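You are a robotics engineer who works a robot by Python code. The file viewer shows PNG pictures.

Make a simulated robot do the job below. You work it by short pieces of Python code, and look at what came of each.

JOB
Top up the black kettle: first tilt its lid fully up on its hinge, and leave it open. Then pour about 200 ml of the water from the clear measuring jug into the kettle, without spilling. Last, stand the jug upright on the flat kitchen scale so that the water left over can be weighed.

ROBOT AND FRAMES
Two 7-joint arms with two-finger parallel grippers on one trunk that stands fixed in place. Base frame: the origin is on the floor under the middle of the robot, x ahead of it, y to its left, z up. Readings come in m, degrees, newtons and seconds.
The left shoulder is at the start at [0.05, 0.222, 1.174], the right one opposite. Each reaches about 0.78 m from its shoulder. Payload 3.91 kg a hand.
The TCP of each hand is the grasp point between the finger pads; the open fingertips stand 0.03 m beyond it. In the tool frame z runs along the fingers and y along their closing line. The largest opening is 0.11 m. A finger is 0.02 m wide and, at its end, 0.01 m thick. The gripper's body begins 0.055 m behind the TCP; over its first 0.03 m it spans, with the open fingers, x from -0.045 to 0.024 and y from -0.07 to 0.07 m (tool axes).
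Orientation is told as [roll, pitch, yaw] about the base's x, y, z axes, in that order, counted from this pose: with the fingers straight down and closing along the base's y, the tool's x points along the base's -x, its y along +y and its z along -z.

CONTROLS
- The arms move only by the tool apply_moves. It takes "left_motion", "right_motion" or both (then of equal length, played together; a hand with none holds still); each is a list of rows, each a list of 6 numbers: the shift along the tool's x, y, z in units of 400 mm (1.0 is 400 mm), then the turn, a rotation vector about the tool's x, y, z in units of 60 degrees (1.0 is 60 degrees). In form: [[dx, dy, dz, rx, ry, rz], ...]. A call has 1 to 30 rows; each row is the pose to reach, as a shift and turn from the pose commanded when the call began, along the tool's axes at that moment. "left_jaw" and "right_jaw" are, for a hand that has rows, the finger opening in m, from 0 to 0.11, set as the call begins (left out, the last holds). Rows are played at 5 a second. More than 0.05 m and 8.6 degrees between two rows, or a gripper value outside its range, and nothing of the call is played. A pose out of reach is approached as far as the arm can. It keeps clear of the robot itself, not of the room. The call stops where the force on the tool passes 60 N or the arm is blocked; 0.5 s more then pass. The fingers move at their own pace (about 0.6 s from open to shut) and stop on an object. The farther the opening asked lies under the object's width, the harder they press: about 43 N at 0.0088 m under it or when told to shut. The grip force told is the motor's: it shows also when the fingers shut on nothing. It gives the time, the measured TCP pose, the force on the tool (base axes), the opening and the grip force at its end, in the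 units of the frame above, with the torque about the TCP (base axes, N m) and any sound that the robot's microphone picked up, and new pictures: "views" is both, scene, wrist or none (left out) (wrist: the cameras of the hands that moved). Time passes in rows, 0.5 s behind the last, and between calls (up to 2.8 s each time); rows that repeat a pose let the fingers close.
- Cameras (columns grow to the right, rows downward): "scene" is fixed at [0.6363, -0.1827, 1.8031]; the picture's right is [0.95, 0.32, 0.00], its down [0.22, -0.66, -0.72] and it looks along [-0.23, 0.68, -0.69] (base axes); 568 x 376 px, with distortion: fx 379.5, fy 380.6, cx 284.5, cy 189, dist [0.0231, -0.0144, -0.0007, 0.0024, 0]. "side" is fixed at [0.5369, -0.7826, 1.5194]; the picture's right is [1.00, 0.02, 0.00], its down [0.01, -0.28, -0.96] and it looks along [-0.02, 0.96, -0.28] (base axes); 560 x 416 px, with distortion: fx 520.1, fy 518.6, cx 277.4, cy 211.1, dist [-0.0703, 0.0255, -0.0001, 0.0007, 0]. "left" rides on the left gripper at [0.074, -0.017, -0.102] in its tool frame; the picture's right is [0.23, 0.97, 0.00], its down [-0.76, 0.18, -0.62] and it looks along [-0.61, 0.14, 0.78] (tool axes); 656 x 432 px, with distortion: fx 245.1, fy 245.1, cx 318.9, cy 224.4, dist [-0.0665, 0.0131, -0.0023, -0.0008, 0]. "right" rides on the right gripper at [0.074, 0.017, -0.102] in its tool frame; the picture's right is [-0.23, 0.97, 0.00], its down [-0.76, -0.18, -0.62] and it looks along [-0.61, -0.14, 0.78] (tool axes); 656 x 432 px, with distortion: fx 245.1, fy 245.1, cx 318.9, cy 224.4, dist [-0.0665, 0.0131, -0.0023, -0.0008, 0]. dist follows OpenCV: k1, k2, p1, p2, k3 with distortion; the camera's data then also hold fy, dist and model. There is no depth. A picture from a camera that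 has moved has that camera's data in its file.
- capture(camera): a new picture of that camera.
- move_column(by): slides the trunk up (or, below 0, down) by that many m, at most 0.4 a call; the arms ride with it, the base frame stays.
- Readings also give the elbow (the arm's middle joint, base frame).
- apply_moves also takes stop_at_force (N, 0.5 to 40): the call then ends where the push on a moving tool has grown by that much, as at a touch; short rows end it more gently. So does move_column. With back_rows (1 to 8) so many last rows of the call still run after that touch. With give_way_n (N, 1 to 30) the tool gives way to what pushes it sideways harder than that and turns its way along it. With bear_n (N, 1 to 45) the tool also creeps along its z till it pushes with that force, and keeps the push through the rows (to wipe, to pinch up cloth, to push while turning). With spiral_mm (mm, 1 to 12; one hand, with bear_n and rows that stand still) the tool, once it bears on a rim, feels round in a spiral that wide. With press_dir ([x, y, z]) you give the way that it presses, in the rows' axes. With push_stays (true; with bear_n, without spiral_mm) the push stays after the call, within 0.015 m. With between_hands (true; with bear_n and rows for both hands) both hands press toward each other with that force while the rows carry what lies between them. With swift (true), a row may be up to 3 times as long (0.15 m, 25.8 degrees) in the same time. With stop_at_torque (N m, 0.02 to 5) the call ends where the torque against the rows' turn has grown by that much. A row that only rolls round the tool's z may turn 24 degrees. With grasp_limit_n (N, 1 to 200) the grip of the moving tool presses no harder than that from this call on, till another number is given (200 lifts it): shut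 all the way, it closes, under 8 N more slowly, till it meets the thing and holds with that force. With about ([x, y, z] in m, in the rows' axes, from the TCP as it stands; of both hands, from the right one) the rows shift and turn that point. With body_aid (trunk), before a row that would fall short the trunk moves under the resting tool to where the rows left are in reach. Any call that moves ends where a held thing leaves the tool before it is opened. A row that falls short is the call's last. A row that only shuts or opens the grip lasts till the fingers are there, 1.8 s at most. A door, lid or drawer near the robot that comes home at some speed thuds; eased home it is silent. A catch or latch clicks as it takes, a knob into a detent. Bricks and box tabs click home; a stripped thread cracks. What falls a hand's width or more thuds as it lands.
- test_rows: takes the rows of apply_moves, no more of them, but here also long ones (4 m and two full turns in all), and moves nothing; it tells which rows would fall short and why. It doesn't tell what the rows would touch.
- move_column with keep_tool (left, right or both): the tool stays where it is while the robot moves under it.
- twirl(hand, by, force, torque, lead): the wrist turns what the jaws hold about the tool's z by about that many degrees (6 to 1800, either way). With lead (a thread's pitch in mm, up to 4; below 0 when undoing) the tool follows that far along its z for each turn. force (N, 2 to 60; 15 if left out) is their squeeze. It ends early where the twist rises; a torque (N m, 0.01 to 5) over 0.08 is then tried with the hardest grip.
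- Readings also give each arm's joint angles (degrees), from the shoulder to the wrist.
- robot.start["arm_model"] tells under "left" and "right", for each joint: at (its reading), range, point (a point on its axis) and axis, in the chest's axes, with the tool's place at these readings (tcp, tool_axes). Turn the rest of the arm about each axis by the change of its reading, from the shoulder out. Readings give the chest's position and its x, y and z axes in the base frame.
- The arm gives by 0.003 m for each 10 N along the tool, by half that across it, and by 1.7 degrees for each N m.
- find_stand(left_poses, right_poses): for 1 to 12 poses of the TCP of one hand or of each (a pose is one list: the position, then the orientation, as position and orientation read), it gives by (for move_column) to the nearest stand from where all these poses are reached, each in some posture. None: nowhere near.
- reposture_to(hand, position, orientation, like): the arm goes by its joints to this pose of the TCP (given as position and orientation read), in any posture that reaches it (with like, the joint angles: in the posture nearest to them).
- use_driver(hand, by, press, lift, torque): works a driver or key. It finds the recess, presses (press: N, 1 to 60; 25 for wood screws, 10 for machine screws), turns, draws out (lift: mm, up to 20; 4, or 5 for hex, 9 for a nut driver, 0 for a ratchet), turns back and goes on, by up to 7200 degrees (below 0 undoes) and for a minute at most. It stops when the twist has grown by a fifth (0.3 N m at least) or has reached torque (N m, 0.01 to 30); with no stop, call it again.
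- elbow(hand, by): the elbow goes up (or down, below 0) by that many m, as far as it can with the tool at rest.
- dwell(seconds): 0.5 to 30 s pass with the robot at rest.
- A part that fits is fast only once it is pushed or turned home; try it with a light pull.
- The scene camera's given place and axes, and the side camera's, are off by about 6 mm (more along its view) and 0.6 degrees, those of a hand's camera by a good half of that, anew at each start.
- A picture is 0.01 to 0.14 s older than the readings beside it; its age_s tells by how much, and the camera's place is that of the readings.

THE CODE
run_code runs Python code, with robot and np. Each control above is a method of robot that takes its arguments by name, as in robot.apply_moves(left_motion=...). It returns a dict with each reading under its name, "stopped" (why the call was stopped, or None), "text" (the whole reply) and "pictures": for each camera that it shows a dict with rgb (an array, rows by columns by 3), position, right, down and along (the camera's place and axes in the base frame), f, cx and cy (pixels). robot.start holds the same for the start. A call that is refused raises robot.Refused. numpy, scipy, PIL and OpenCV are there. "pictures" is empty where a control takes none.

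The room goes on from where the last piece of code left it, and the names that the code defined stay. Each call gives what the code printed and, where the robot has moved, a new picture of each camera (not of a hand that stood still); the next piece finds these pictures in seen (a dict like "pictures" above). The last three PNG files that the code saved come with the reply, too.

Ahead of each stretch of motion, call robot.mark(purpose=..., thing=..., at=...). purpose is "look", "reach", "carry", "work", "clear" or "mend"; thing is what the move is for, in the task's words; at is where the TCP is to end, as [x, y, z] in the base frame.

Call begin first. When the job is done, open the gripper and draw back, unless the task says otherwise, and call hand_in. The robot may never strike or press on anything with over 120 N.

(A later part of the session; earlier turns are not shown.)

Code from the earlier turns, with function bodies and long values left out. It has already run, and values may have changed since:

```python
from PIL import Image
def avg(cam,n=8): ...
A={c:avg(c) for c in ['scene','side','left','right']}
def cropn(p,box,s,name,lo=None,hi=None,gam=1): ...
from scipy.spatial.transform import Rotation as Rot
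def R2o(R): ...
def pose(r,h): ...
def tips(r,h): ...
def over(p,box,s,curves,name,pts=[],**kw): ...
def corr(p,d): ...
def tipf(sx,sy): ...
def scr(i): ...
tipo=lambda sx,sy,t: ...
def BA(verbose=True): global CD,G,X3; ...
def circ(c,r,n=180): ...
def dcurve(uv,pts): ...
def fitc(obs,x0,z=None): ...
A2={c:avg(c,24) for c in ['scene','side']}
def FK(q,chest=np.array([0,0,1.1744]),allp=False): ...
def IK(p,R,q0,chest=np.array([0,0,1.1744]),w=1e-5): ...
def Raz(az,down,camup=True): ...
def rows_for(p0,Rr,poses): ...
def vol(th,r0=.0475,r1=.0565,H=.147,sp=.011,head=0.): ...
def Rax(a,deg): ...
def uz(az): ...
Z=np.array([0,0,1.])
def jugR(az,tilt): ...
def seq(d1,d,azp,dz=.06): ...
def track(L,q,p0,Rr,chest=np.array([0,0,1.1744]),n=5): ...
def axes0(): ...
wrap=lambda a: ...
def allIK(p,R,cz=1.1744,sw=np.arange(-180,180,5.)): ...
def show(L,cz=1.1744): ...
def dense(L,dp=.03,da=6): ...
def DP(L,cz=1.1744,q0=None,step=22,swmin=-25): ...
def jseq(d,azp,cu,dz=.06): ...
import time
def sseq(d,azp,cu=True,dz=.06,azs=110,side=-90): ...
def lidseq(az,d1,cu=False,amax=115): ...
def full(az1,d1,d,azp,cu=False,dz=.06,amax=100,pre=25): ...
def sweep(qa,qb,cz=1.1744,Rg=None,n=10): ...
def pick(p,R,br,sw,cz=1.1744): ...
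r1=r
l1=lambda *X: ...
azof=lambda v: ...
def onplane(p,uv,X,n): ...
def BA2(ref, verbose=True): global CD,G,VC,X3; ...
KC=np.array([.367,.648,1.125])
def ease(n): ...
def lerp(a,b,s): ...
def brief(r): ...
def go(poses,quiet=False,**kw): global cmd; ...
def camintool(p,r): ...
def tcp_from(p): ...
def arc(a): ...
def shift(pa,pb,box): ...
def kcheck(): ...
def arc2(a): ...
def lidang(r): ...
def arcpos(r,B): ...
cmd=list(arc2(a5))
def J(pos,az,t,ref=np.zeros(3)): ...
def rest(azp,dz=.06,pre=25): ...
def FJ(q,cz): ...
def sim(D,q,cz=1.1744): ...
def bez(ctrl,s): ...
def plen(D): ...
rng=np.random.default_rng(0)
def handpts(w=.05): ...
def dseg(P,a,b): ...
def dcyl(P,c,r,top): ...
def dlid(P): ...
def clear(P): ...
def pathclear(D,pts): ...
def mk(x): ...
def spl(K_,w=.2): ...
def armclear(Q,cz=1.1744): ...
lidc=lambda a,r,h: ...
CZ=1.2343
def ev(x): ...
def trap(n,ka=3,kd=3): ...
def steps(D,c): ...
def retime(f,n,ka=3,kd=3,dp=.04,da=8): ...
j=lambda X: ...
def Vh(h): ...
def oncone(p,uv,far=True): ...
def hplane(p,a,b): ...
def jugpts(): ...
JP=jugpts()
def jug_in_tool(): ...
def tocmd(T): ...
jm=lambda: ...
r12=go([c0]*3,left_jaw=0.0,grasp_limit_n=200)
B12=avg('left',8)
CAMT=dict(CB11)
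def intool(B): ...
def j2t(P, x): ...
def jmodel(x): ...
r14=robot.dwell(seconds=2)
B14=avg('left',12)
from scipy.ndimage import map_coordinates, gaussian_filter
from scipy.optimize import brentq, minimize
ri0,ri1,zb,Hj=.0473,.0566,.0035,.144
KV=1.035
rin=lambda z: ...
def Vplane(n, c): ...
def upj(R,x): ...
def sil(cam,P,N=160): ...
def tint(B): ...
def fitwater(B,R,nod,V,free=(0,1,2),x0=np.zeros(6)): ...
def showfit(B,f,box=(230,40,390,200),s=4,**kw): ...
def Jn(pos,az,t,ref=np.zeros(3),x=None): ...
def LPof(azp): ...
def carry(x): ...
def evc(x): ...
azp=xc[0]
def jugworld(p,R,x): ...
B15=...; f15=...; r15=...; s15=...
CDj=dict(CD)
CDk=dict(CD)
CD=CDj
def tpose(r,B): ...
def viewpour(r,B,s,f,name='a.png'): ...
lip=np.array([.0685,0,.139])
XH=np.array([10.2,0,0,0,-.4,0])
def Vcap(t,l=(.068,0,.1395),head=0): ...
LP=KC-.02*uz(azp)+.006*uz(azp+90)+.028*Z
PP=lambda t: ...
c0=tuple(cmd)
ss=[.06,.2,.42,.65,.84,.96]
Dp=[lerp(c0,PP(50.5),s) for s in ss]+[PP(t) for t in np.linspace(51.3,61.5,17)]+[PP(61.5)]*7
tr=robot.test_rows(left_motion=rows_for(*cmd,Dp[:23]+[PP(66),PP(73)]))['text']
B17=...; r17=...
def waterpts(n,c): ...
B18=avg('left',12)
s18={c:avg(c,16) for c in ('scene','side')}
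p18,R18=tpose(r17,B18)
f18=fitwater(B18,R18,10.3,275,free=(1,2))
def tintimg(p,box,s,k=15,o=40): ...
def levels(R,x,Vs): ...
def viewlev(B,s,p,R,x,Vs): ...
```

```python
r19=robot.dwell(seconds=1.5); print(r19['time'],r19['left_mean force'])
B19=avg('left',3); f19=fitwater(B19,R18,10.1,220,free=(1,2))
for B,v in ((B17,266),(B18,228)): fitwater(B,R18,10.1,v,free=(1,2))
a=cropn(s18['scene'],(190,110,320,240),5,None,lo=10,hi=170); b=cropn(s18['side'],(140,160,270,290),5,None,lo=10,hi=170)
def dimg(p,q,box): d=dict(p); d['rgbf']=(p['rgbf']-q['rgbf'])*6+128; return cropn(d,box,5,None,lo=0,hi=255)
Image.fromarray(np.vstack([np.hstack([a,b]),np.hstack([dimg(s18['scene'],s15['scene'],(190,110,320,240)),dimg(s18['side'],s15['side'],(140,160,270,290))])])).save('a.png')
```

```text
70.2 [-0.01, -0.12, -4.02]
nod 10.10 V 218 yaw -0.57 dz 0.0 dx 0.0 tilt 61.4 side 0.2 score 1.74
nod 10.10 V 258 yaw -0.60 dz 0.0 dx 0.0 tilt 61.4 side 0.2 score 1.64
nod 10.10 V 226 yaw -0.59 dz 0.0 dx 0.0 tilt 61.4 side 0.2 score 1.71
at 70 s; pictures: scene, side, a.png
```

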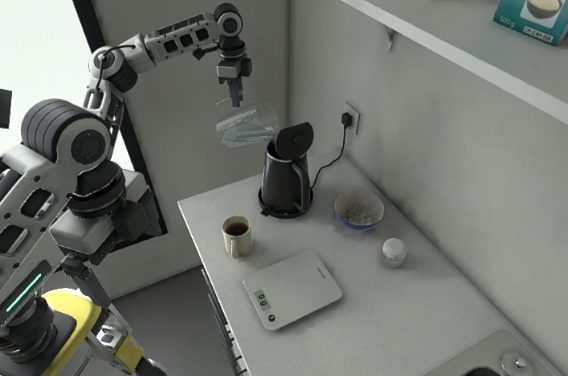

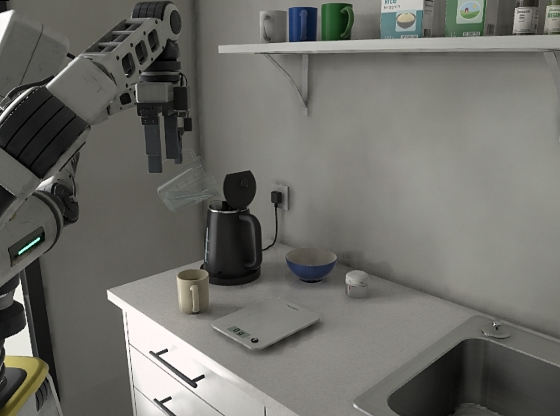

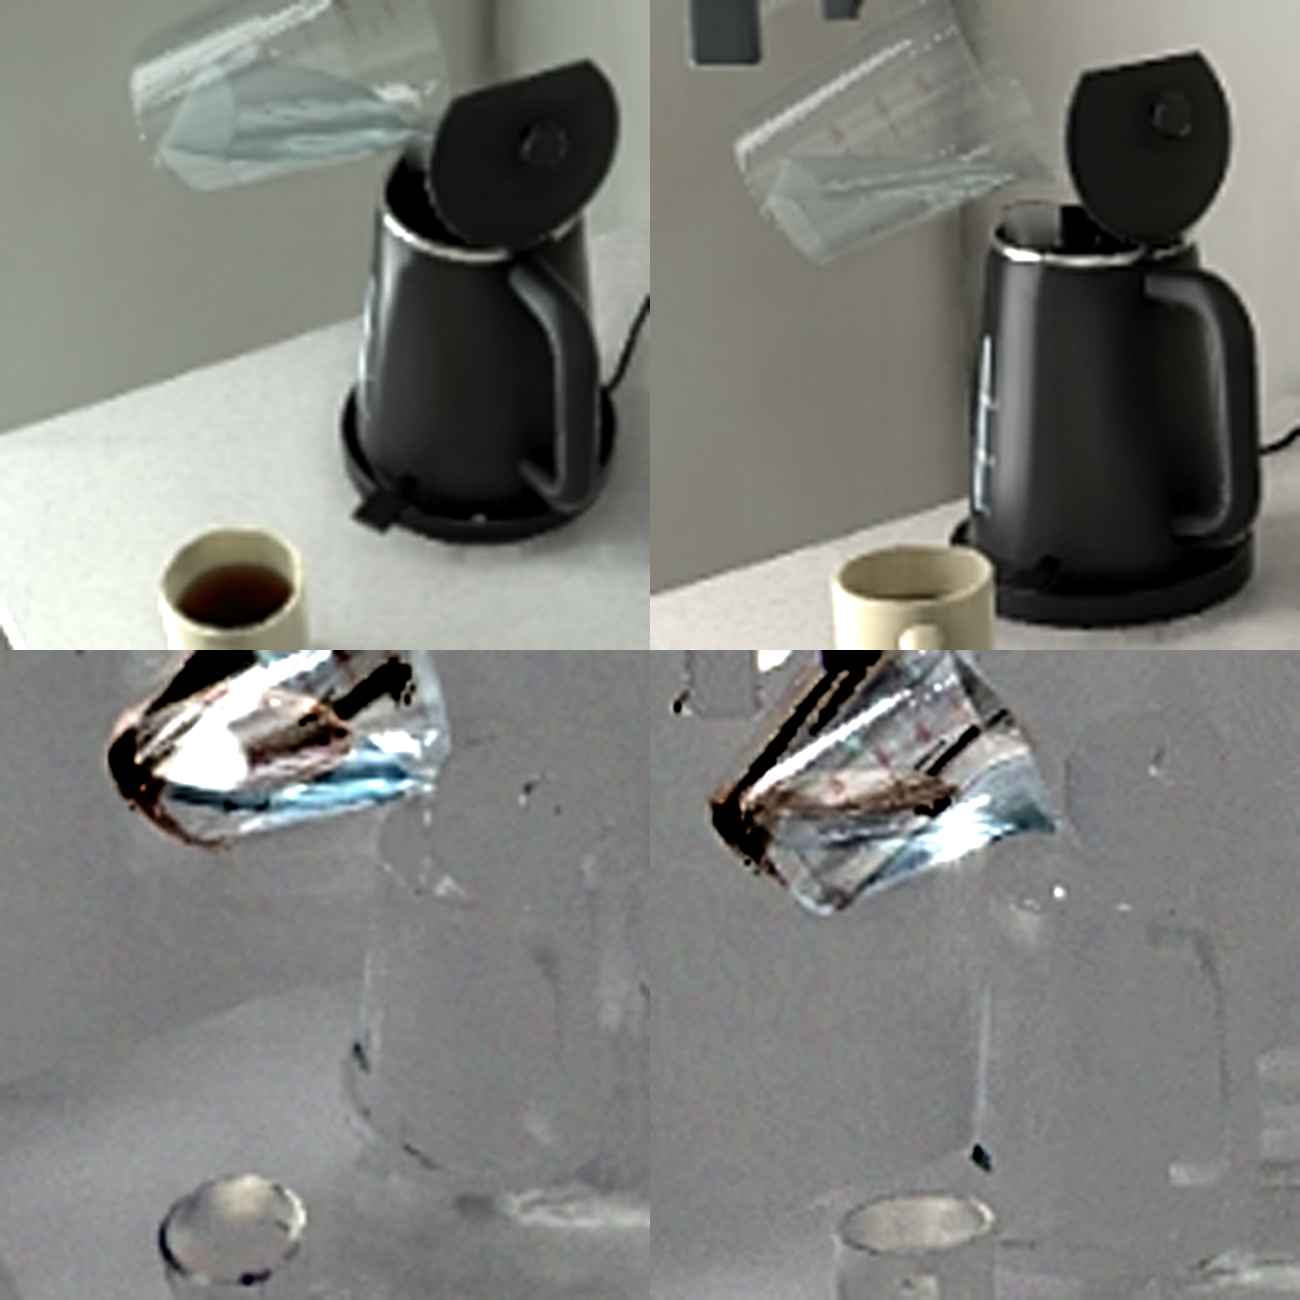

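```python
s19={c:avg(c,1) for c in ('scene','side')}
gb=(197,243,217,271); gs=(254,180,274,200)
Image.fromarray(np.hstack([cropn(p['side'],gb,20,None,lo=10,hi=140) for p in (A2,s15,s18)])).save('a.png')
Image.fromarray(np.hstack([cropn(p['scene'],gs,20,None,lo=10,hi=140) for p in (A2,s15,s18)])).save('b.png')
cropn(A['left'],(432,168,482,216),18,'c.png',lo=20,hi=160)
for p in (s15,s18): print(p['side']['rgbf'][250:268,203:211,2].round().astype(int))
print(s18['side']['rgbf'][250:268,203:211,2].sum(1).round()-s15['side']['rgbf'][250:268,203:211,2].sum(1).round())
```

```text
[[ 66  55 114 156  61  69  80  97]
 [ 67  55 110 158  77  94  80  98]
 [ 67  58 111 127  86 109  81  98]
 [ 66  63 125 106  54  85  82  98]
 [ 67  63 136 100  50  73  84  97]
 [ 68  64 143  95  52  73  84  96]
 [ 66  63 152  93  53  74  83  93]
 [ 66  60 153  91  54  71  81  90]
 [ 67  57 152  86  53  68  78  87]
 [ 85  55 156  78  51  64  76  82]
 [117  58 176  93  54  57  72  77]
 [117  60 146 114  86  58  67  71]
 [118  47  55  73  95  56  63  67]
 [ 85  53  44  53  79  57  60  61]
 [ 39  61  46  42  54  53  56  57]
 [ 36  69  48  42  45  48  53  54]
 [ 45  76  51  45  45  48  49  51]
 [ 50  69  53  45  44  43  46  46]]
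[[ 64  55 117 163  64  69  80  98]
 [ 66  54 113 164  79  97  80  99]
 [ 65  60 114 132  88 112  82  99]
 [ 65  65 129 110  56  86  84  99]
 [ 65  64 139 102  52  74  85  97]
 [ 66  64 146  97  53  74  85  96]
 [ 65  64 155  95  54  73  84  95]
 [ 64  61 158  91  55  73  82  91]
 [ 65  61 155  89  55  69  79  87]
 [ 86  56 133  78  54  65  76  82]
 [122  54 136  76  55  60  73  77]
 [119  48 118  99  76  60  69  71]
 [120  47  37  58  83  59  65  67]
 [ 86  55  43  42  62  55  61  63]
 [ 39  62  47  43  48  51  58  58]
 [ 36  71  49  43  47  50  54  55]
 [ 45  78  52  45  46  50  51  51]
 [ 51  70  54  45  45  46  48  48]]
[ 12.  12.  12.  13.   9.   7.   8.  10.  12. -15. -50. -60. -37. -26.   1.  10.   9.  10.]
at 70 s; pictures: a.png, b.png, c.png
```

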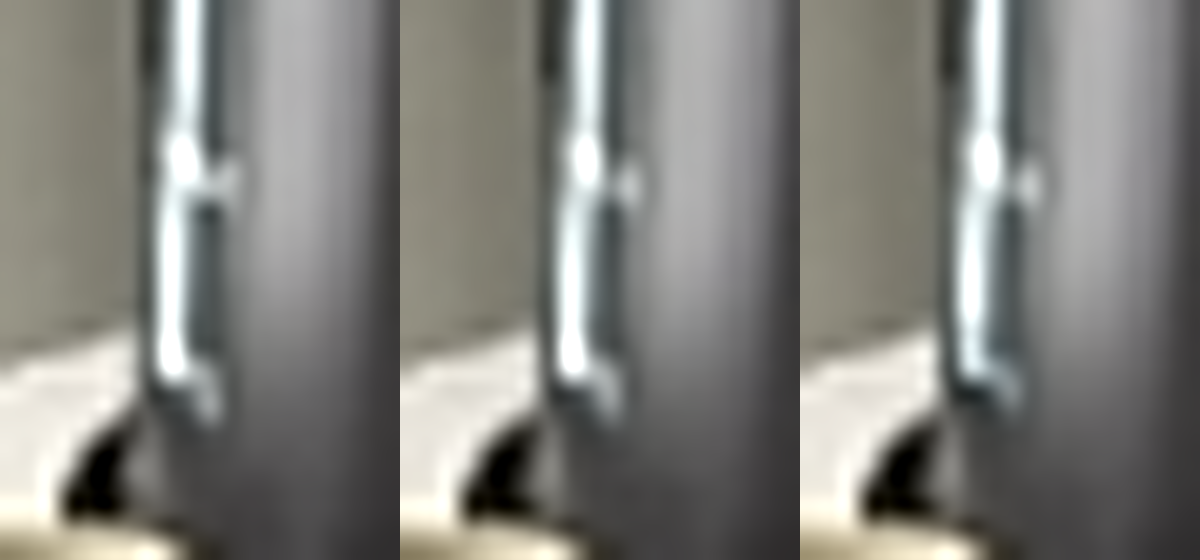

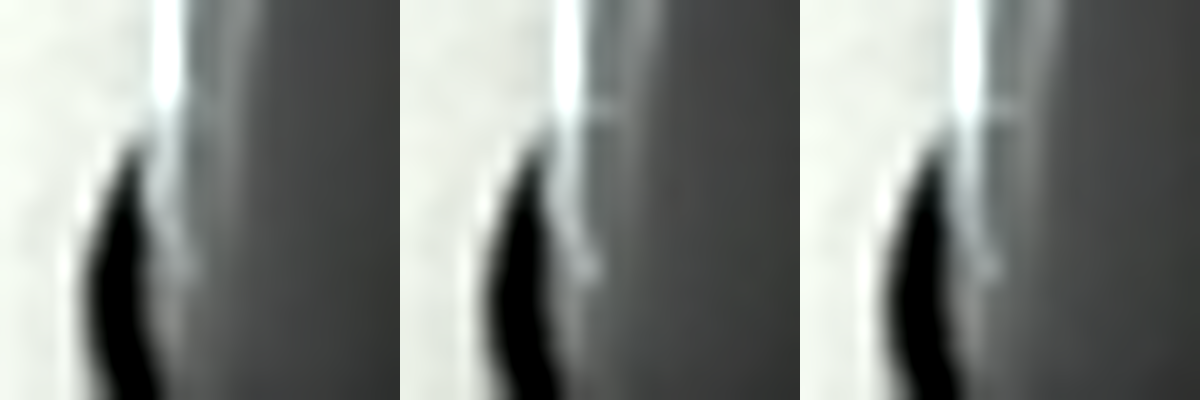

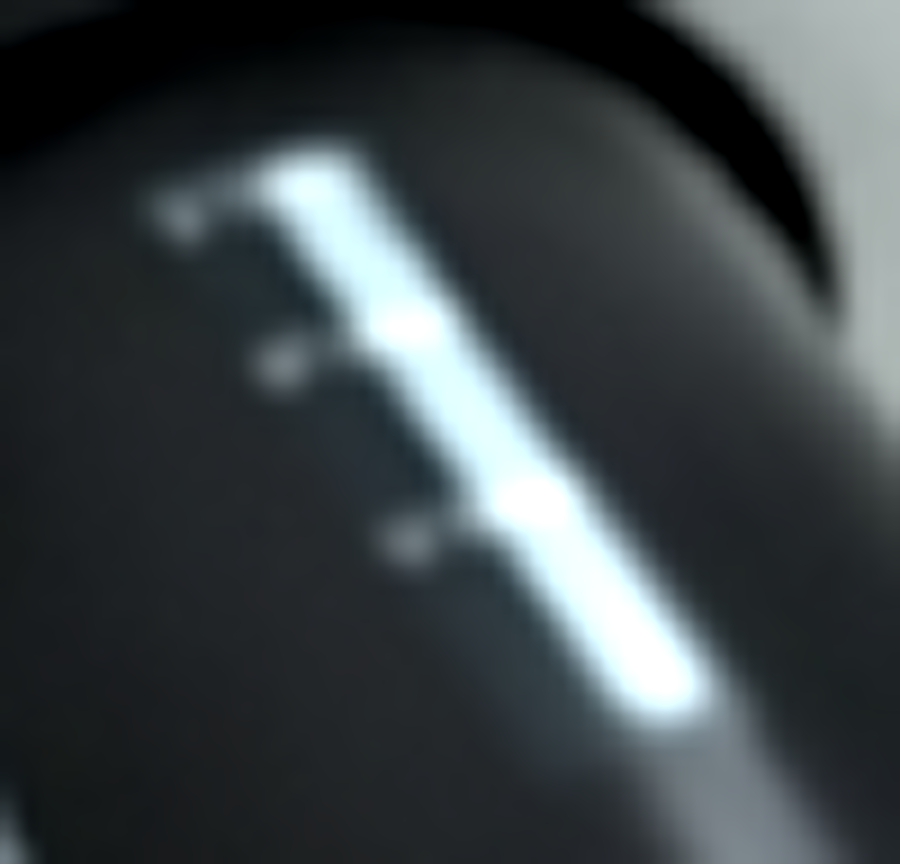

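```python
c0=tuple(cmd); D2=[PP(61.5+6*s) for s in ease(9)]+[PP(67.5)]*10
hi_=Jn(LP+.04*Z-.004*uz(azp),azp,41,lip)
Db=[PP(t) for t in (66.5,63.5,59.5,55.5,52)]+[lerp(PP(52),hi_,s) for s in (.22,.46,.7,.9,1)]
tr=robot.test_rows(left_motion=rows_for(*cmd,D2[:9]+Db))['text']; print(tr,pathclear(D2+Db,j2t(JP,XH)))
assert tr.startswith('every')
r20=go(D2,quiet=True); print(r20['time'],r20['left_mean force'],r20['stopped'])
R20=pose(r20,'left')[1]; V=160
try:
    for i in range(14):
        B=avg('left',1); R20=tpose(r20,B)[1]; x_,n_,c_=fitwater(B,R20,10.1,V,free=(1,),x0=np.array([0,0,0,0,-.58,0])); V=Vplane(n_,c_)
        if V<=141: break
finally:
    r21=go(Db)
r22=robot.dwell(seconds=2); print(r22['time'],r22['left_mean force'])
B22=avg('left',12); s22={c:avg(c,12) for c in ('scene','side')}
R22=tpose(r22,B22)[1]
f22=fitwater(B22,R22,10.1,145,free=(1,2)); fitwater(B22,R22,10.1,145); f15=fitwater(B15,tpose(r15,B15)[1],10.1,345,free=(1,2))
Image.fromarray(np.hstack([showfit(B15,f15,box=(230,30,395,230),lo=10,hi=160),showfit(B22,f22,box=(230,30,395,230),lo=10,hi=160)])).save('b.png')
viewpour(r22,B22,s22,f22)
print((s22['side']['rgbf'][253:265,205:207,2]/s15['side']['rgbf'][253:265,205:207,2]).round(2).T)
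print((s18['side']['rgbf'][253:265,205:207,2]/s15['side']['rgbf'][253:265,205:207,2]).round(2).T)
```

```text
every row is in reach {'kettle': 0.014, 'kspout': 0.031, 'khandle': 0.075, 'lid': 0.021, 'mug': 0.174, 'scale': 0.292, 'bowl': 0.25, 'timer': 0.404}
74.2 [0.06, -0.03, -3.19] None
nod 10.10 V 159 yaw -0.58 dz 0.0 dx 0.0 tilt 67.3 side 0.2 score 1.39
nod 10.10 V 156 yaw -0.58 dz 0.0 dx 0.0 tilt 67.1 side 0.1 score 1.43
nod 10.10 V 158 yaw -0.58 dz 0.0 dx 0.0 tilt 67.2 side 0.1 score 1.53
nod 10.10 V 152 yaw -0.58 dz 0.0 dx 0.0 tilt 67.2 side 0.1 score 1.42
nod 10.10 V 151 yaw -0.58 dz 0.0 dx 0.0 tilt 67.2 side 0.1 score 1.50
nod 10.10 V 149 yaw -0.58 dz 0.0 dx 0.0 tilt 67.2 side 0.1 score 1.48
nod 10.10 V 149 yaw -0.58 dz 0.0 dx 0.0 tilt 67.2 side 0.1 score 1.36
nod 10.10 V 146 yaw -0.58 dz 0.0 dx 0.0 tilt 67.2 side 0.1 score 1.61
nod 10.10 V 142 yaw -0.58 dz 0.0 dx 0.0 tilt 67.2 side 0.1 score 1.35
nod 10.10 V 145 yaw -0.58 dz 0.0 dx 0.0 tilt 67.2 side 0.1 score 1.46
nod 10.10 V 142 yaw -0.58 dz 0.0 dx 0.0 tilt 67.2 side 0.1 score 1.44
nod 10.10 V 138 yaw -0.58 dz 0.0 dx 0.0 tilt 67.2 side 0.1 score 1.40
time: 81.7
left_position: [0.1926, 0.6341, 1.2733]
left_orientation: [0.7, -20.4, 6.7]
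left_ft_force: [-0.3, -0.2, -3.8]
left_wrist_torque: [0.01, 0.15, 0.04]
left_opening: 0.0217
left_finger_force: 43.4
left_joint angles: [55.6, 128.9, -42.8, 83.6, 118.1, -91.4, -24.7]
left_elbow: [-0.0871, 0.4613, 1.3461]
left joints allow a turn about the tool's z of: [150.0, -210.0]
chest position: [0.0002, -0.0002, 1.2344]
err mm [-0.4  0.6  3.2] deg [ 0.35  0.85 -0.12] None
83.7 [0.23, 0.12, -3.23]
nod 10.10 V 159 yaw -0.56 dz 0.0 dx 0.0 tilt 41.7 side 0.3 score 2.64
nod 10.55 V 156 yaw -0.57 dz 0.0 dx 0.0 tilt 42.2 side 0.3 score 2.78
nod 10.10 V 339 yaw -0.48 dz 0.0 dx 0.0 tilt 41.6 side 0.4 score 2.22
lip-KC [-0.0257  0.0032  0.0692]
[[1.03 1.02 1.01 1.01 0.96 0.76 0.81 0.83 0.81 0.66 0.97 1.01]
 [1.03 1.02 1.01 1.02 1.02 0.92 0.98 0.89 0.85 0.77 0.78 1.02]]
[[1.03 1.03 1.02 1.02 1.03 1.02 0.86 0.77 0.81 0.68 0.97 1.04]
 [1.03 1.02 1.02 1.02 1.01 1.03 1.   0.82 0.87 0.79 0.79 1.03]]
at 84 s; pictures: scene, left, side, b.png, a.png
```

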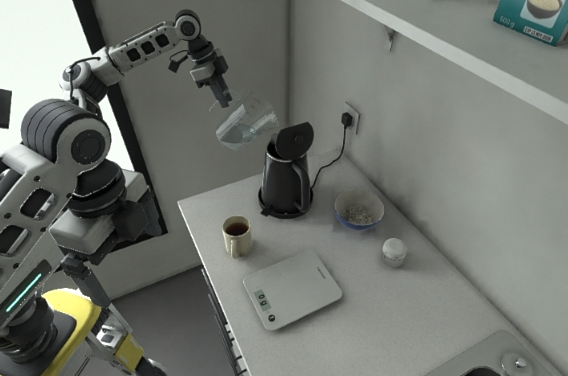

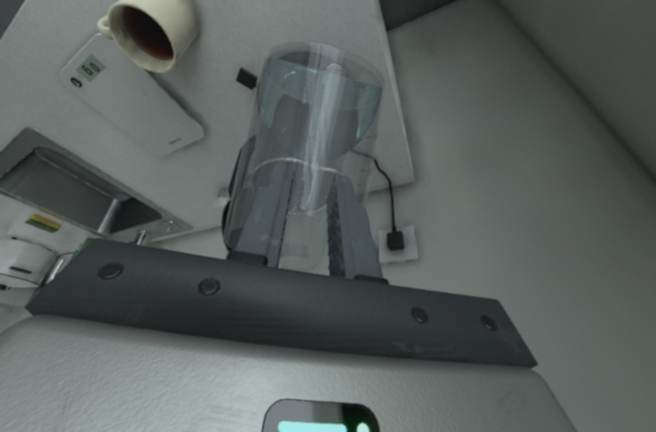

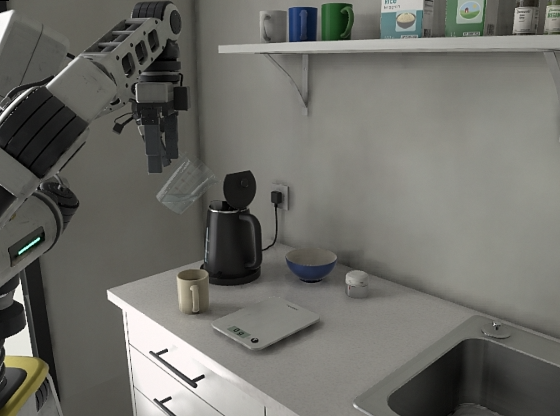

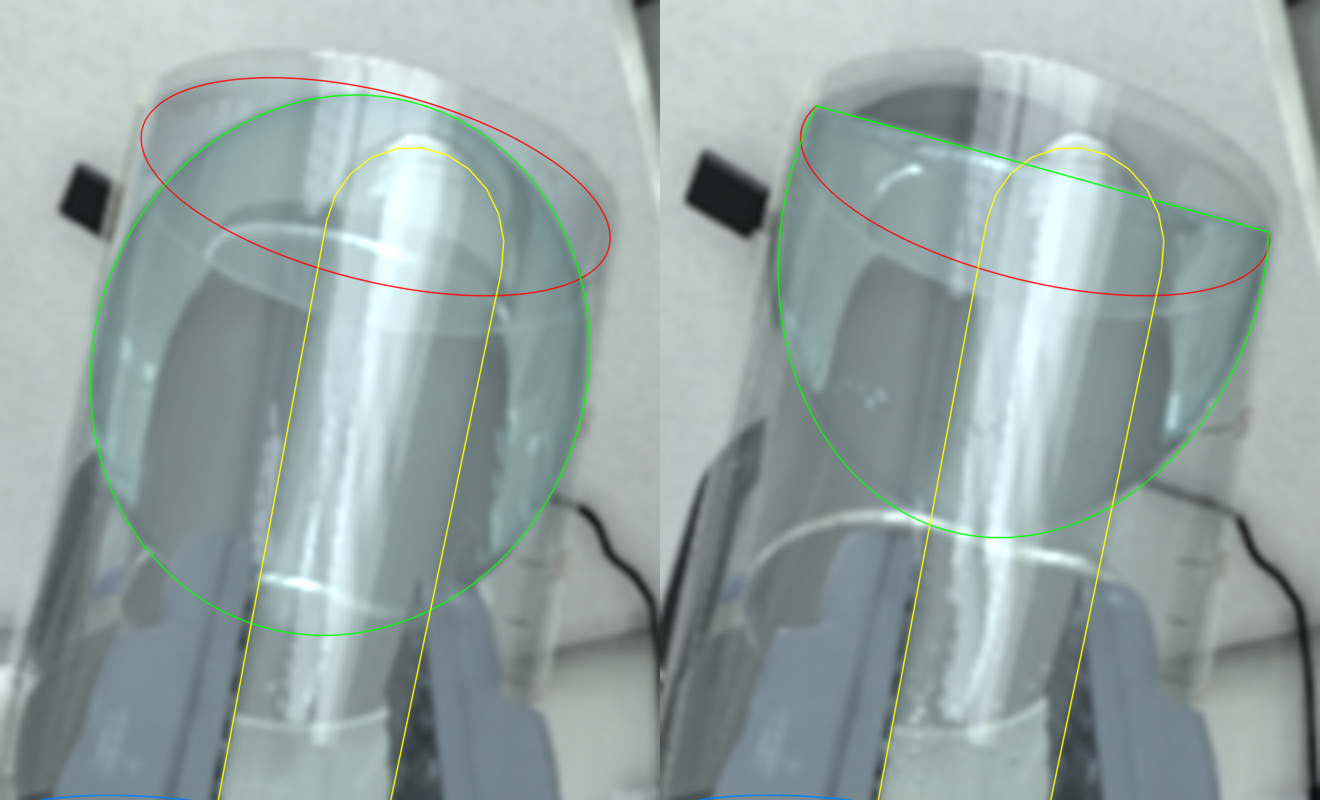

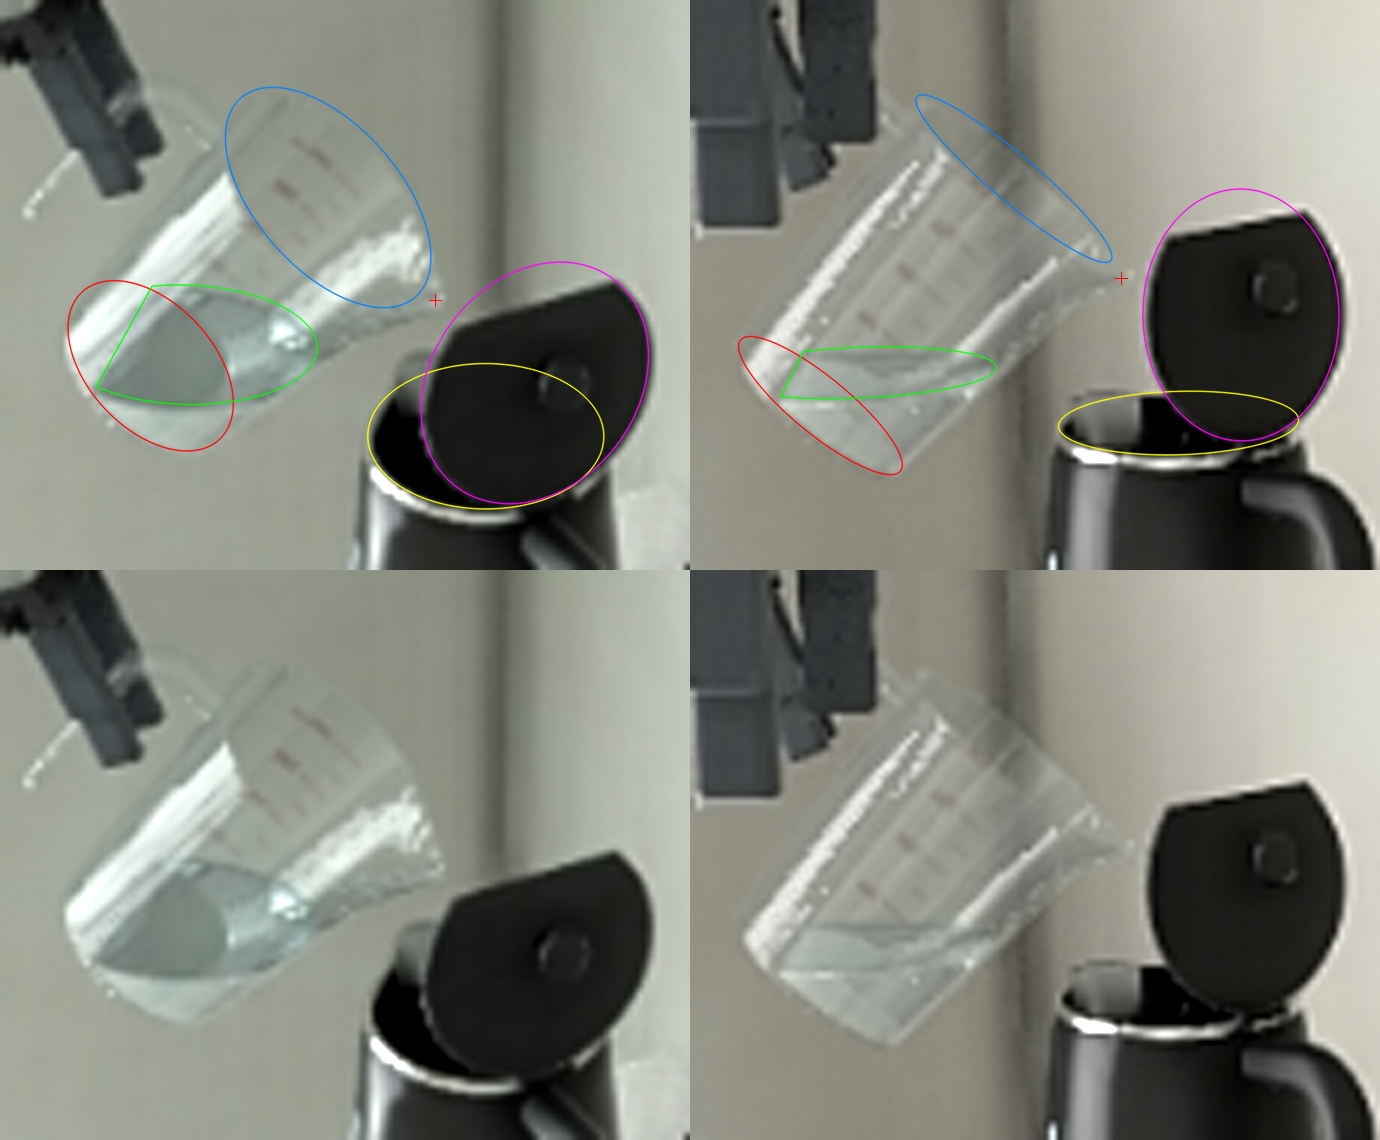

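```python
Blast=B
def contour_score(T_,cam,P,N=140):
    q,nn=sil(cam,P,N); f=lambda u:map_coordinates(T_,[u[:,1],u[:,0]],order=1,mode='nearest'); return np.mean(np.clip(f(q-nn*.8)-f(q+nn*.8),-1,4))
VW=[(B12,tpose(r12,B12)[1],0),(B14,tpose(r14,B14)[1],0),(B15,tpose(r15,B15)[1],0),(B22,R22,1),(Blast,R20,1),(B18,R18,2)]
TS=[gaussian_filter(tint(v[0]),1.0) for v in VW]; keep=(ri0,ri1,zb,KV); KV=1.0
def gcost(v,show=False):
    global ri0,ri1,zb
    ri0,ri1,zb=v[0]/1e3,v[1]/1e3,v[2]/1e3; Vs=v[3:6]*10; tot=0; ims=[]
    for i,(B_,R_,k_) in enumerate(VW):
        x=np.array([0,0,0,0,v[10],0]) if i==0 else np.array([v[6],v[8]*.75e-3,v[9]*.75e-3,0,v[11]*.8,v[12]*.7]) if i==1 else np.array([v[7],v[8]/1e3,v[9]/1e3,0,v[11],v[12]])
        n=upj(R_,x); c=brentq(lambda c:Vplane(n,c)-Vs[k_]-(2 if i==4 else 0),-.08,.16); a,b=waterpts(n,c)
        s=contour_score(TS[i],CAMT,j2t(b[::3],x))+(contour_score(TS[i],CAMT,j2t(np.vstack([a[::3],b[::3]]),x)) if i<2 else 0); tot+=s
        if show: ims.append(showfit(B_,(x,n,c),box=(230,35,395,225),s=3,lo=30,hi=160))
    if show: Image.fromarray(np.vstack([np.hstack(ims[:3]),np.hstack(ims[3:])])).save('a.png')
    return -tot+.02*(v[8]**2+v[9]**2)
v=np.array([47.3,56.6,3.5,33.5,14.8,22.5,7.5,10.3,0,0,.26,-.55,0])
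for it in range(3):
    s=minimize(gcost,v,method='Nelder-Mead',options=dict(initial_simplex=np.vstack([v,v-.5*np.eye(13)*(-1)**it]),maxfev=900,adaptive=True)); v=s.x; print(s.fun.round(3),v.round(2))
gcost(v,True); vg=v.copy()
print('marks by this model',[round(Vplane(Z,z-.9115)) for z in (.9778,.9918,1.0051,1.0182,1.0312)])
xg=np.array([v[7],v[8]/1e3,v[9]/1e3,0,v[11],v[12]])
for cam in ('scene','side'):
    for r_,B_,s_,V in ((r15,B15,s15,335),(r22,B22,s22,150)):
        p,R=tpose(r_,B_); W=jugworld(p,R,xg); n=upj(R,xg); cm=corr(s_[cam],CDk[cam]); T_=gaussian_filter(tint(cm),.6)
        def cst(u): c=brentq(lambda c:Vplane(n,c)-u[0]*10,-.08,.16); return -contour_score(T_,cm,W(np.vstack(waterpts(n,c))[::3])+(u[1]*cm['right']+u[2]*cm['down'])/1e3)
        u=np.array([V/10,0,0]); s=minimize(cst,u,method='Nelder-Mead',options=dict(initial_simplex=np.vstack([u,u+np.eye(3)]))); print(cam,s.x.round(2),s.fun.round(2))
```

```text
-12.276 [47.04 56.6   3.53 33.63 15.04 22.38  7.59 10.76  0.16 -0.24  0.2  -0.33 -0.33]
-12.277 [47.05 56.67  3.52 33.66 15.05 22.38  7.59 10.76  0.23 -0.25  0.23 -0.32 -0.33]
-12.278 [47.08 56.67  3.54 33.69 15.07 22.41  7.59 10.76  0.3  -0.31  0.23 -0.34 -0.3 ]
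marks by this model [479, 597, 713, 832, 953]
scene [37.65 -2.74  3.05] -2.83
scene [16.46 -0.88  2.6 ] -2.49
side [35.9  -2.1   2.11] -1.81
side [16.09 -0.89  1.97] -1.97
at 84 s; pictures: a.png
```

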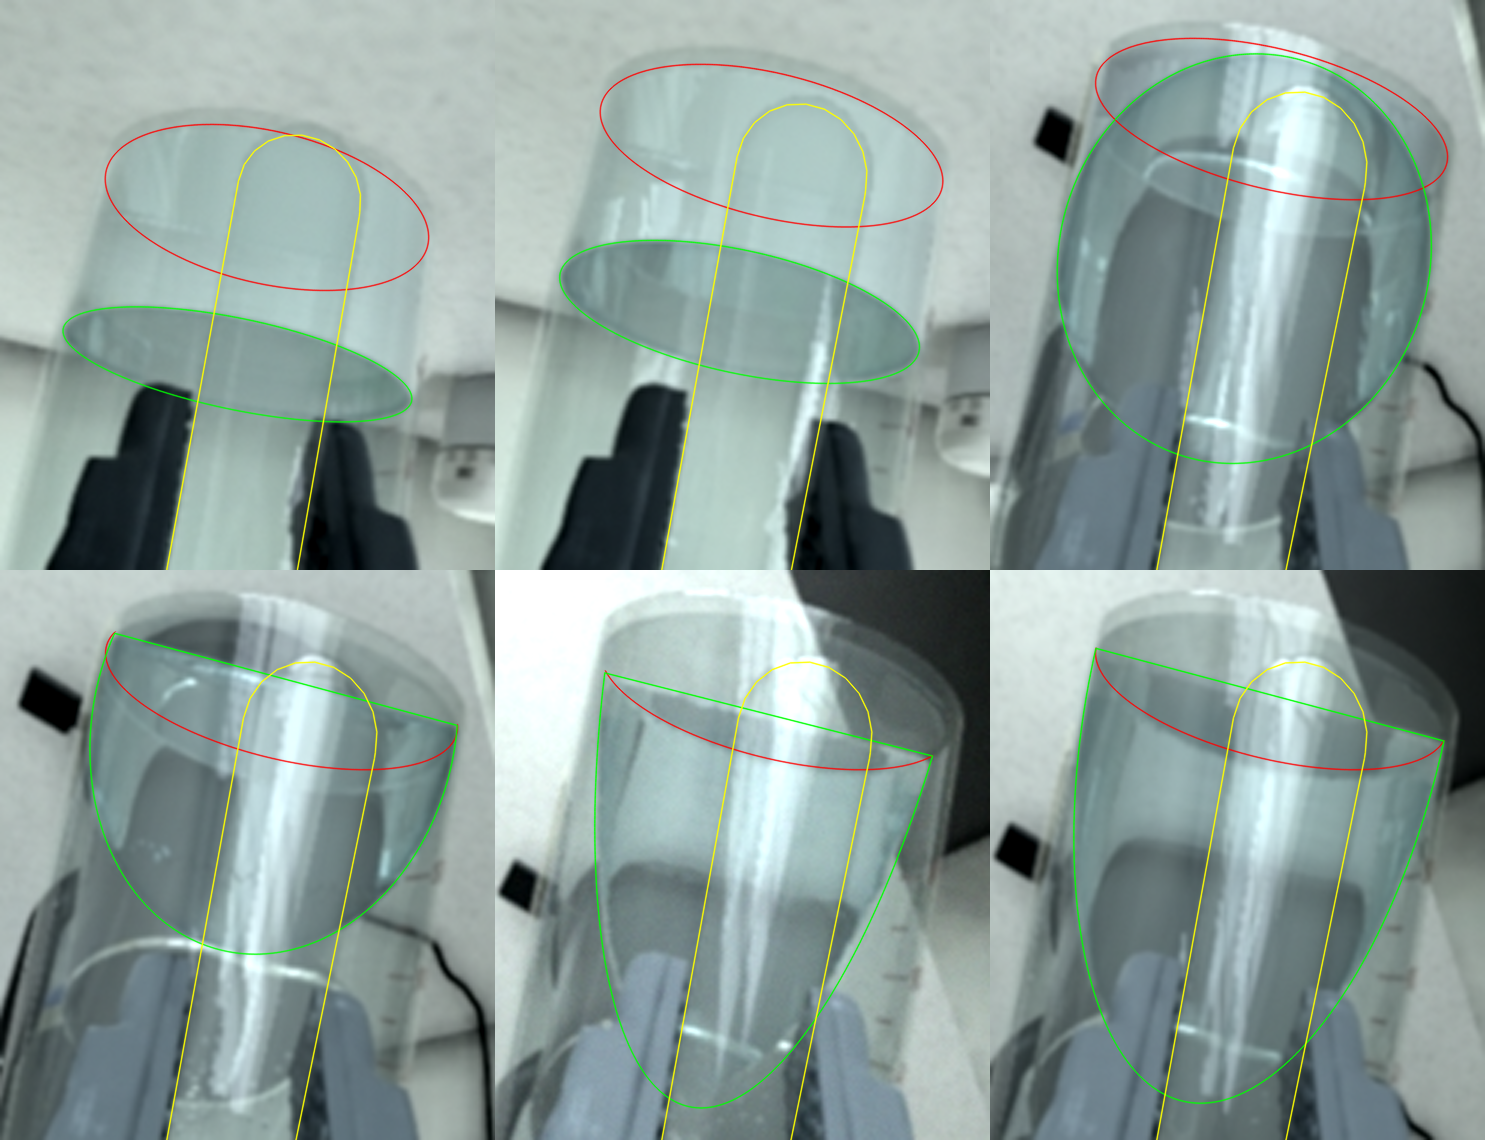

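```python
KV=1.047; XH=xg.copy(); q22=np.array(r22['left_joint angles']); st=(cmd[0].copy(),cmd[1].copy())
SC=np.array([.501,.340,.9285])
PT=np.vstack([j2t(JP,XH+[d_,0,0,0,0,0]) for d_ in (0,3)]+[handpts(.022)])
def ret(x):
    return spl([st,Jn(x[1:4],x[4],np.clip(x[5],0,35)),Jn(x[6:9],x[9],np.clip(x[10],0,20)),Jn(SC+.06*Z+[x[11],x[12],0],x[0]-1,np.clip(x[13],0,8)),Jn(SC+.015*Z,x[0],0)])
def evr(x):
    f=ret(x); D=[f(s) for s in np.linspace(0,1,32)]; T=Jn(SC,x[0],0); D+=[T,(T[0]-.02*uz(x[0])+.03*Z,T[1]),(T[0]-.035*uz(x[0])+.07*Z,T[1])]
    Q,E,M=sim(D,q22,CZ); l,a=plen(D); cl=pathclear(D[2:33:2],PT); ac=armclear(Q[::3],CZ); cs_=pathclear(D[2:27:2],PT)['scale']
    Y=np.array([np.r_[p,.2*Rot.from_matrix(R@D[17][1].T).as_rotvec()] for p,R in D[:32]]); acc=(np.diff(Y,2,axis=0)**2).sum()
    cost=l+a*.003+100*acc+20*max(0,E[1:].max()-.001)+.002*np.maximum(0,7-M).sum()+.03*max(0,6-M.min())+10*max(0,.04-min(v for k_,v in cl.items() if k_!='scale'))+10*max(0,.04-cs_)+10*max(0,.06-min(ac.values()))+.01*max(0,np.abs(np.diff(Q[:32],axis=0)).max()-10)
    return cost,l,a,M.min(),Q,(cl,ac),D
sg3=np.array([3,.02,.02,.02,5,4,.02,.02,.02,5,4,.008,.008,2]); res_=[]
for x in (np.array([38,.27,.52,1.14,8,18,.42,.42,1.07,15,8,0,0,2]),np.array([38,.33,.49,1.12,-10,10,.47,.42,1.05,10,5,0,0,2]),np.array([38,.30,.50,1.2,20,25,.44,.40,1.12,30,15,0,0,5])):
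    br=evr(x); t0=time.time()
    while time.time()-t0<17:
        y=x+sg3*rng.normal(size=len(x))*(rng.random(len(x))<.35)*rng.choice([.2,.5,1,2]); e=evr(y)
        if e[0]<br[0]: x,br=y,e
    res_.append((x,br)); print(x,np.round(br[:4],2),br[5]); print(br[4][::4].round(),br[4][-1].round())
    print(robot.test_rows(left_motion=rows_for(*cmd,br[6][::2]))['text'][:200])
```

```text
[35.3307  0.2064  0.5207  1.1241  2.1827 13.287   0.4867  0.4453  1.0548 14.0289  4.2967  0.0026  0.0612  1.7608] [ 1.33  0.72 73.7   0.  ] ({'kettle': 0.051, 'kspout': 0.083, 'khandle': 0.047, 'lid': 0.038, 'mug': 0.038, 'scale': -0.01, 'bowl': 0.101, 'timer': 0.157}, {'kettle': 0.142, 'kspout': 0.2, 'khandle': 0.185, 'lid': 0.113, 'mug': 0.099, 'scale': 0.134, 'bowl': 0.331, 'timer': 0.396})
[[  57.  129.  -44.   84.  118.  -91.  -24.]
 [  82.  145.  -56.  108.  123.  -81.  -25.]
 [ 112.  147.  -59.  122.  115.  -88.  -17.]
 [ 118.  145.  -69.  132.  109.  -77.  -10.]
 [ 115.  132.  -83.  137.   89.  -62.    8.]
 [ 110.  113.  -96.  136.   59.  -57.   41.]
 [ 106.   92. -108.  138.   31.  -73.   80.]
 [  97.   69. -114.  138.   21.  -96.  109.]
 [  88.   54. -117.  134.   15. -105.  122.]] [  98.   52. -113.  144.   29. -115.  122.]
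left hand would fall short: row 18 (row 18: joint 4, 6 at its end (1 is at the shoulder); short by 0.004 m and 0.0 degrees; the last pose is in reach with the trunk moved by -0.15 m; with body_aid the
[34.6655  0.3174  0.4898  1.1476  2.1671  8.3614  0.4839  0.4058  1.0314 -3.9033 -6.022   0.029   0.0073  1.5325] [ 1.54  0.68 90.64  0.  ] ({'kettle': 0.034, 'kspout': 0.072, 'khandle': 0.071, 'lid': 0.013, 'mug': 0.037, 'scale': -0.01, 'bowl': 0.131, 'timer': 0.153}, {'kettle': 0.137, 'kspout': 0.201, 'khandle': 0.179, 'lid': 0.113, 'mug': 0.114, 'scale': 0.141, 'bowl': 0.316, 'timer': 0.391})
[[  57.  129.  -44.   84.  118.  -91.  -24.]
 [  73.  138.  -49.  107.  121.  -77.  -14.]
 [  85.  143.  -55.  125.  120.  -62.   -8.]
 [  91.  140.  -69.  133.  113.  -46.  -10.]
 [  87.  129.  -84.  134.   98.  -28.   -5.]
 [  94.  111.  -98.  135.   47.  -34.   45.]
 [ 101.   83. -108.  137.   24.  -71.   86.]
 [  96.   60. -108.  133.   25.  -99.  108.]
 [  86.   55. -115.  134.   13. -105.  120.]] [  96.   53. -111.  144.   28. -115.  120.]
left hand would fall short: row 18 (row 18: joint 4, 6 at its end (1 is at the shoulder); short by 0.008 m and 0.0 degrees; the last pose is in reach with the trunk moved by -0.15 m; with body_aid the
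[35.3725  0.2717  0.5503  1.2176 19.066  22.0325  0.4536  0.3825  1.0068 23.1337 23.0623  0.0065  0.0268  5.1853] [ 1.27  0.69 62.69  0.  ] ({'kettle': 0.049, 'kspout': 0.077, 'khandle': 0.078, 'lid': 0.03, 'mug': 0.034, 'scale': -0.01, 'bowl': 0.148, 'timer': 0.176}, {'kettle': 0.22, 'kspout': 0.267, 'khandle': 0.233, 'lid': 0.174, 'mug': 0.109, 'scale': 0.141, 'bowl': 0.36, 'timer': 0.406})
[[ 57. 129. -44.  84. 118. -91. -24.]
 [ 62. 137. -38.  98. 121. -82.  -7.]
 [ 62. 141. -32. 110. 121. -74.   8.]
 [ 58. 140. -31. 121. 118. -66.  21.]
 [ 47. 136. -30. 131. 109. -56.  35.]
 [ 24. 129. -20. 136.  87. -47.  62.]
 [-11. 125.   4. 137.  56. -58. 101.]
 [-42. 139.  23. 136.  40. -79. 135.]
 [-64. 147.  29. 134.  32. -94. 150.]] [-52. 146.  36. 144.  44. -98. 145.]
every row is in reach
at 84 s; pictures: scene, side
```

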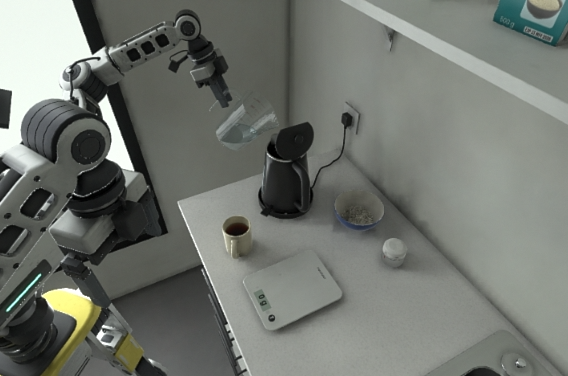

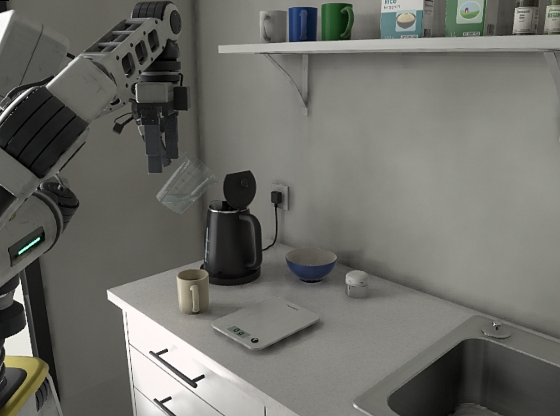

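```python
def wd(T,az,s): return (T[0]+s*(-.03*uz(az)+.09*Z),Rax(uz(az+90),28*s**1.2)@T[1])
def evr(x):
    f=ret(x); D=[f(s) for s in np.linspace(0,1,32)]; T=Jn(SC,x[0],0); D+=[T]+[wd(T,x[0],s) for s in (.33,.66,1)]
    Q,E,M=sim(D,q22,CZ); l,a=plen(D); cl=pathclear(D[2:33:2],PT); ac=armclear(Q[::3],CZ); cs_=pathclear(D[2:27:2],PT)['scale']
    Y=np.array([np.r_[p,.2*Rot.from_matrix(R@D[17][1].T).as_rotvec()] for p,R in D[:32]]); acc=(np.diff(Y,2,axis=0)**2).sum()
    cost=l+a*.003+100*acc+20*max(0,E[1:].max()-.001)+.003*np.maximum(0,7-M).sum()+.04*max(0,6-M.min())+20*max(0,.042-min(v for k_,v in cl.items() if k_!='scale'))+10*max(0,.04-cs_)+10*max(0,.06-min(ac.values()))+.01*max(0,np.abs(np.diff(Q[:32],axis=0)).max()-10)
    return cost,l,a,M.min(),Q,(cl,ac),D
x=res_[0][0].copy(); br=evr(x); t0=time.time()
while time.time()-t0<50:
    y=x+sg3*rng.normal(size=len(x))*(rng.random(len(x))<.35)*rng.choice([.2,.5,1,2]); e=evr(y)
    if e[0]<br[0]: x,br=y,e
xs=x.copy(); print(x,np.round(br[:4],2),br[5]); print(br[4][::2].round(),br[4][-1].round())
Ds=retime(ret(xs),26,ka=4,kd=6,dp=.035,da=6); print(steps(Ds,cmd),pathclear(Ds,PT))
print(robot.test_rows(left_motion=rows_for(*cmd,Ds+br[6][-4:]))['text'][:200])
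```

```text
[36.7748  0.1969  0.5362  1.1074  6.7901 19.3458  0.4755  0.4393  1.0498 11.9827  7.7831  0.0093  0.0733 -0.5428] [ 1.49  0.73 97.17  0.  ] ({'kettle': 0.047, 'kspout': 0.078, 'khandle': 0.053, 'lid': 0.042, 'mug': 0.042, 'scale': -0.01, 'bowl': 0.094, 'timer': 0.148}, {'kettle': 0.133, 'kspout': 0.192, 'khandle': 0.181, 'lid': 0.114, 'mug': 0.094, 'scale': 0.13, 'bowl': 0.325, 'timer': 0.388})
[[  57.  129.  -44.   84.  118.  -91.  -24.]
 [  70.  138.  -52.   98.  120.  -84.  -22.]
 [  80.  146.  -57.  110.  121.  -79.  -21.]
 [  97.  147.  -59.  118.  115.  -84.  -16.]
 [ 108.  147.  -61.  125.  112.  -86.  -12.]
 [ 110.  146.  -64.  130.  110.  -81.   -9.]
 [ 110.  142.  -69.  134.  106.  -75.   -3.]
 [ 108.  136.  -74.  136.   98.  -68.    5.]
 [ 105.  127.  -79.  136.   88.  -62.   15.]
 [ 102.  117.  -83.  136.   75.  -58.   29.]
 [ 100.  108.  -88.  136.   59.  -59.   46.]
 [  98.   99.  -94.  137.   42.  -64.   66.]
 [  94.   89.  -99.  137.   27.  -76.   84.]
 [  90.   78. -102.  137.   19.  -89.   98.]
 [  86.   68. -104.  136.   16.  -99.  108.]
 [  83.   59. -105.  135.   15. -106.  114.]
 [  79.   54. -107.  133.   13. -108.  117.]
 [  87.   59.  -91.  137.   44. -107.  109.]] [  91.   60.  -82.  133.   63. -107.  104.]
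(np.float64(0.03272791932581411), np.float64(5.428775494680391)) {'kettle': 0.034, 'kspout': 0.055, 'khandle': 0.053, 'lid': 0.034, 'mug': 0.049, 'scale': 0.005, 'bowl': 0.093, 'timer': 0.148}
every row is in reach
at 84 s; pictures: scene, side
```

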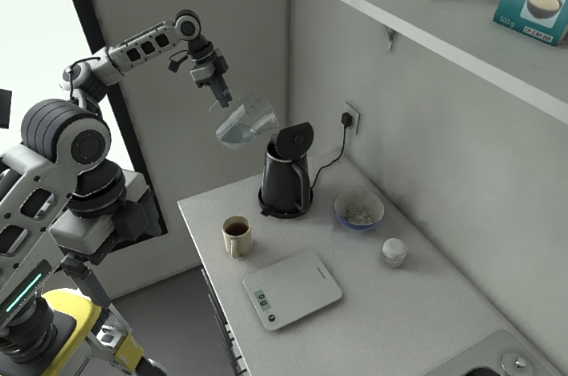

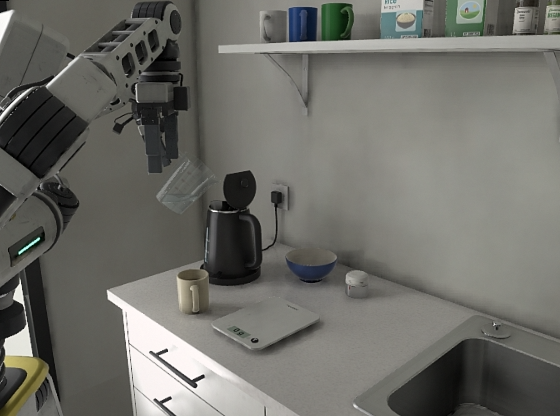

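```python
azs=xs[0]; Ds2=[(p+.007*Z*min(1,i/12),R) for i,(p,R) in enumerate(Ds)]
tr=robot.test_rows(left_motion=rows_for(*cmd,Ds2+br[6][-4:]))['text']; print(tr); assert tr.startswith('every')
robot.mark(purpose='carry',thing='measuring jug onto the kitchen scale',at=Jn(SC,azs,0)[0].tolist())
r23=go(Ds2)
B23=avg('left',6); s23={c:avg(c,3) for c in ('scene','side')}; p23,R23=tpose(r23,B23)
f23=fitwater(B23,R23,11,157,x0=XH); fitwater(B12,tpose(r12,B12)[1],0,352)
W=jugworld(p23,R23,f23[0]); print('base',W([0,0,0]),W(circ([0,0,0],.049))[:,2].min())
Image.fromarray(showfit(B23,f23,box=(200,5,440,230),lo=30,hi=160)).save('a.png')
cur=[W(circ([0,0,0],.0485)),W(circ([0,0,.144],.0586)),circ(SC,.049)]
a=over(corr(s23['scene'],CD['scene']),(235,215,355,335),6,cur,None,lo=20,hi=160); b=over(corr(s23['side'],CD['side']),(205,235,325,355),6,cur,None,lo=20,hi=160)
Image.fromarray(np.hstack([a,b])).save('b.png')
```

```text
every row is in reach
time: 89.1
left_position: [0.4213, 0.2841, 1.0485]
left_orientation: [1.4, -62.1, 35.8]
left_ft_force: [-0.6, -0.4, -2.4]
left_wrist_torque: [-0.17, 0.21, 0.0]
left_opening: 0.0217
left_finger_force: 42.5
left_joint angles: [89.3, 54.1, -113.4, 135.4, 19.6, -108.2, 119.7]
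left_elbow: [0.2395, 0.4531, 1.2232]
left joints allow a turn about the tool's z of: [310.0, -140.0]
chest position: [0.0006, -0.0005, 1.2347]
err mm [-2.8  1.6 -0.6] deg [-0.05  0.77 -0.12] None
nod 11.09 V 158 yaw -0.32 dz -0.3 dx 0.3 tilt 1.0 side 0.4 score 1.84
nod 0.09 V 355 yaw 0.25 dz 0.0 dx 0.0 tilt 0.2 side -0.1 score 1.99
base [[0.4965 0.3412 0.9485]] 0.9475989893714715
at 89 s; pictures: scene, left, side, a.png, b.png
```

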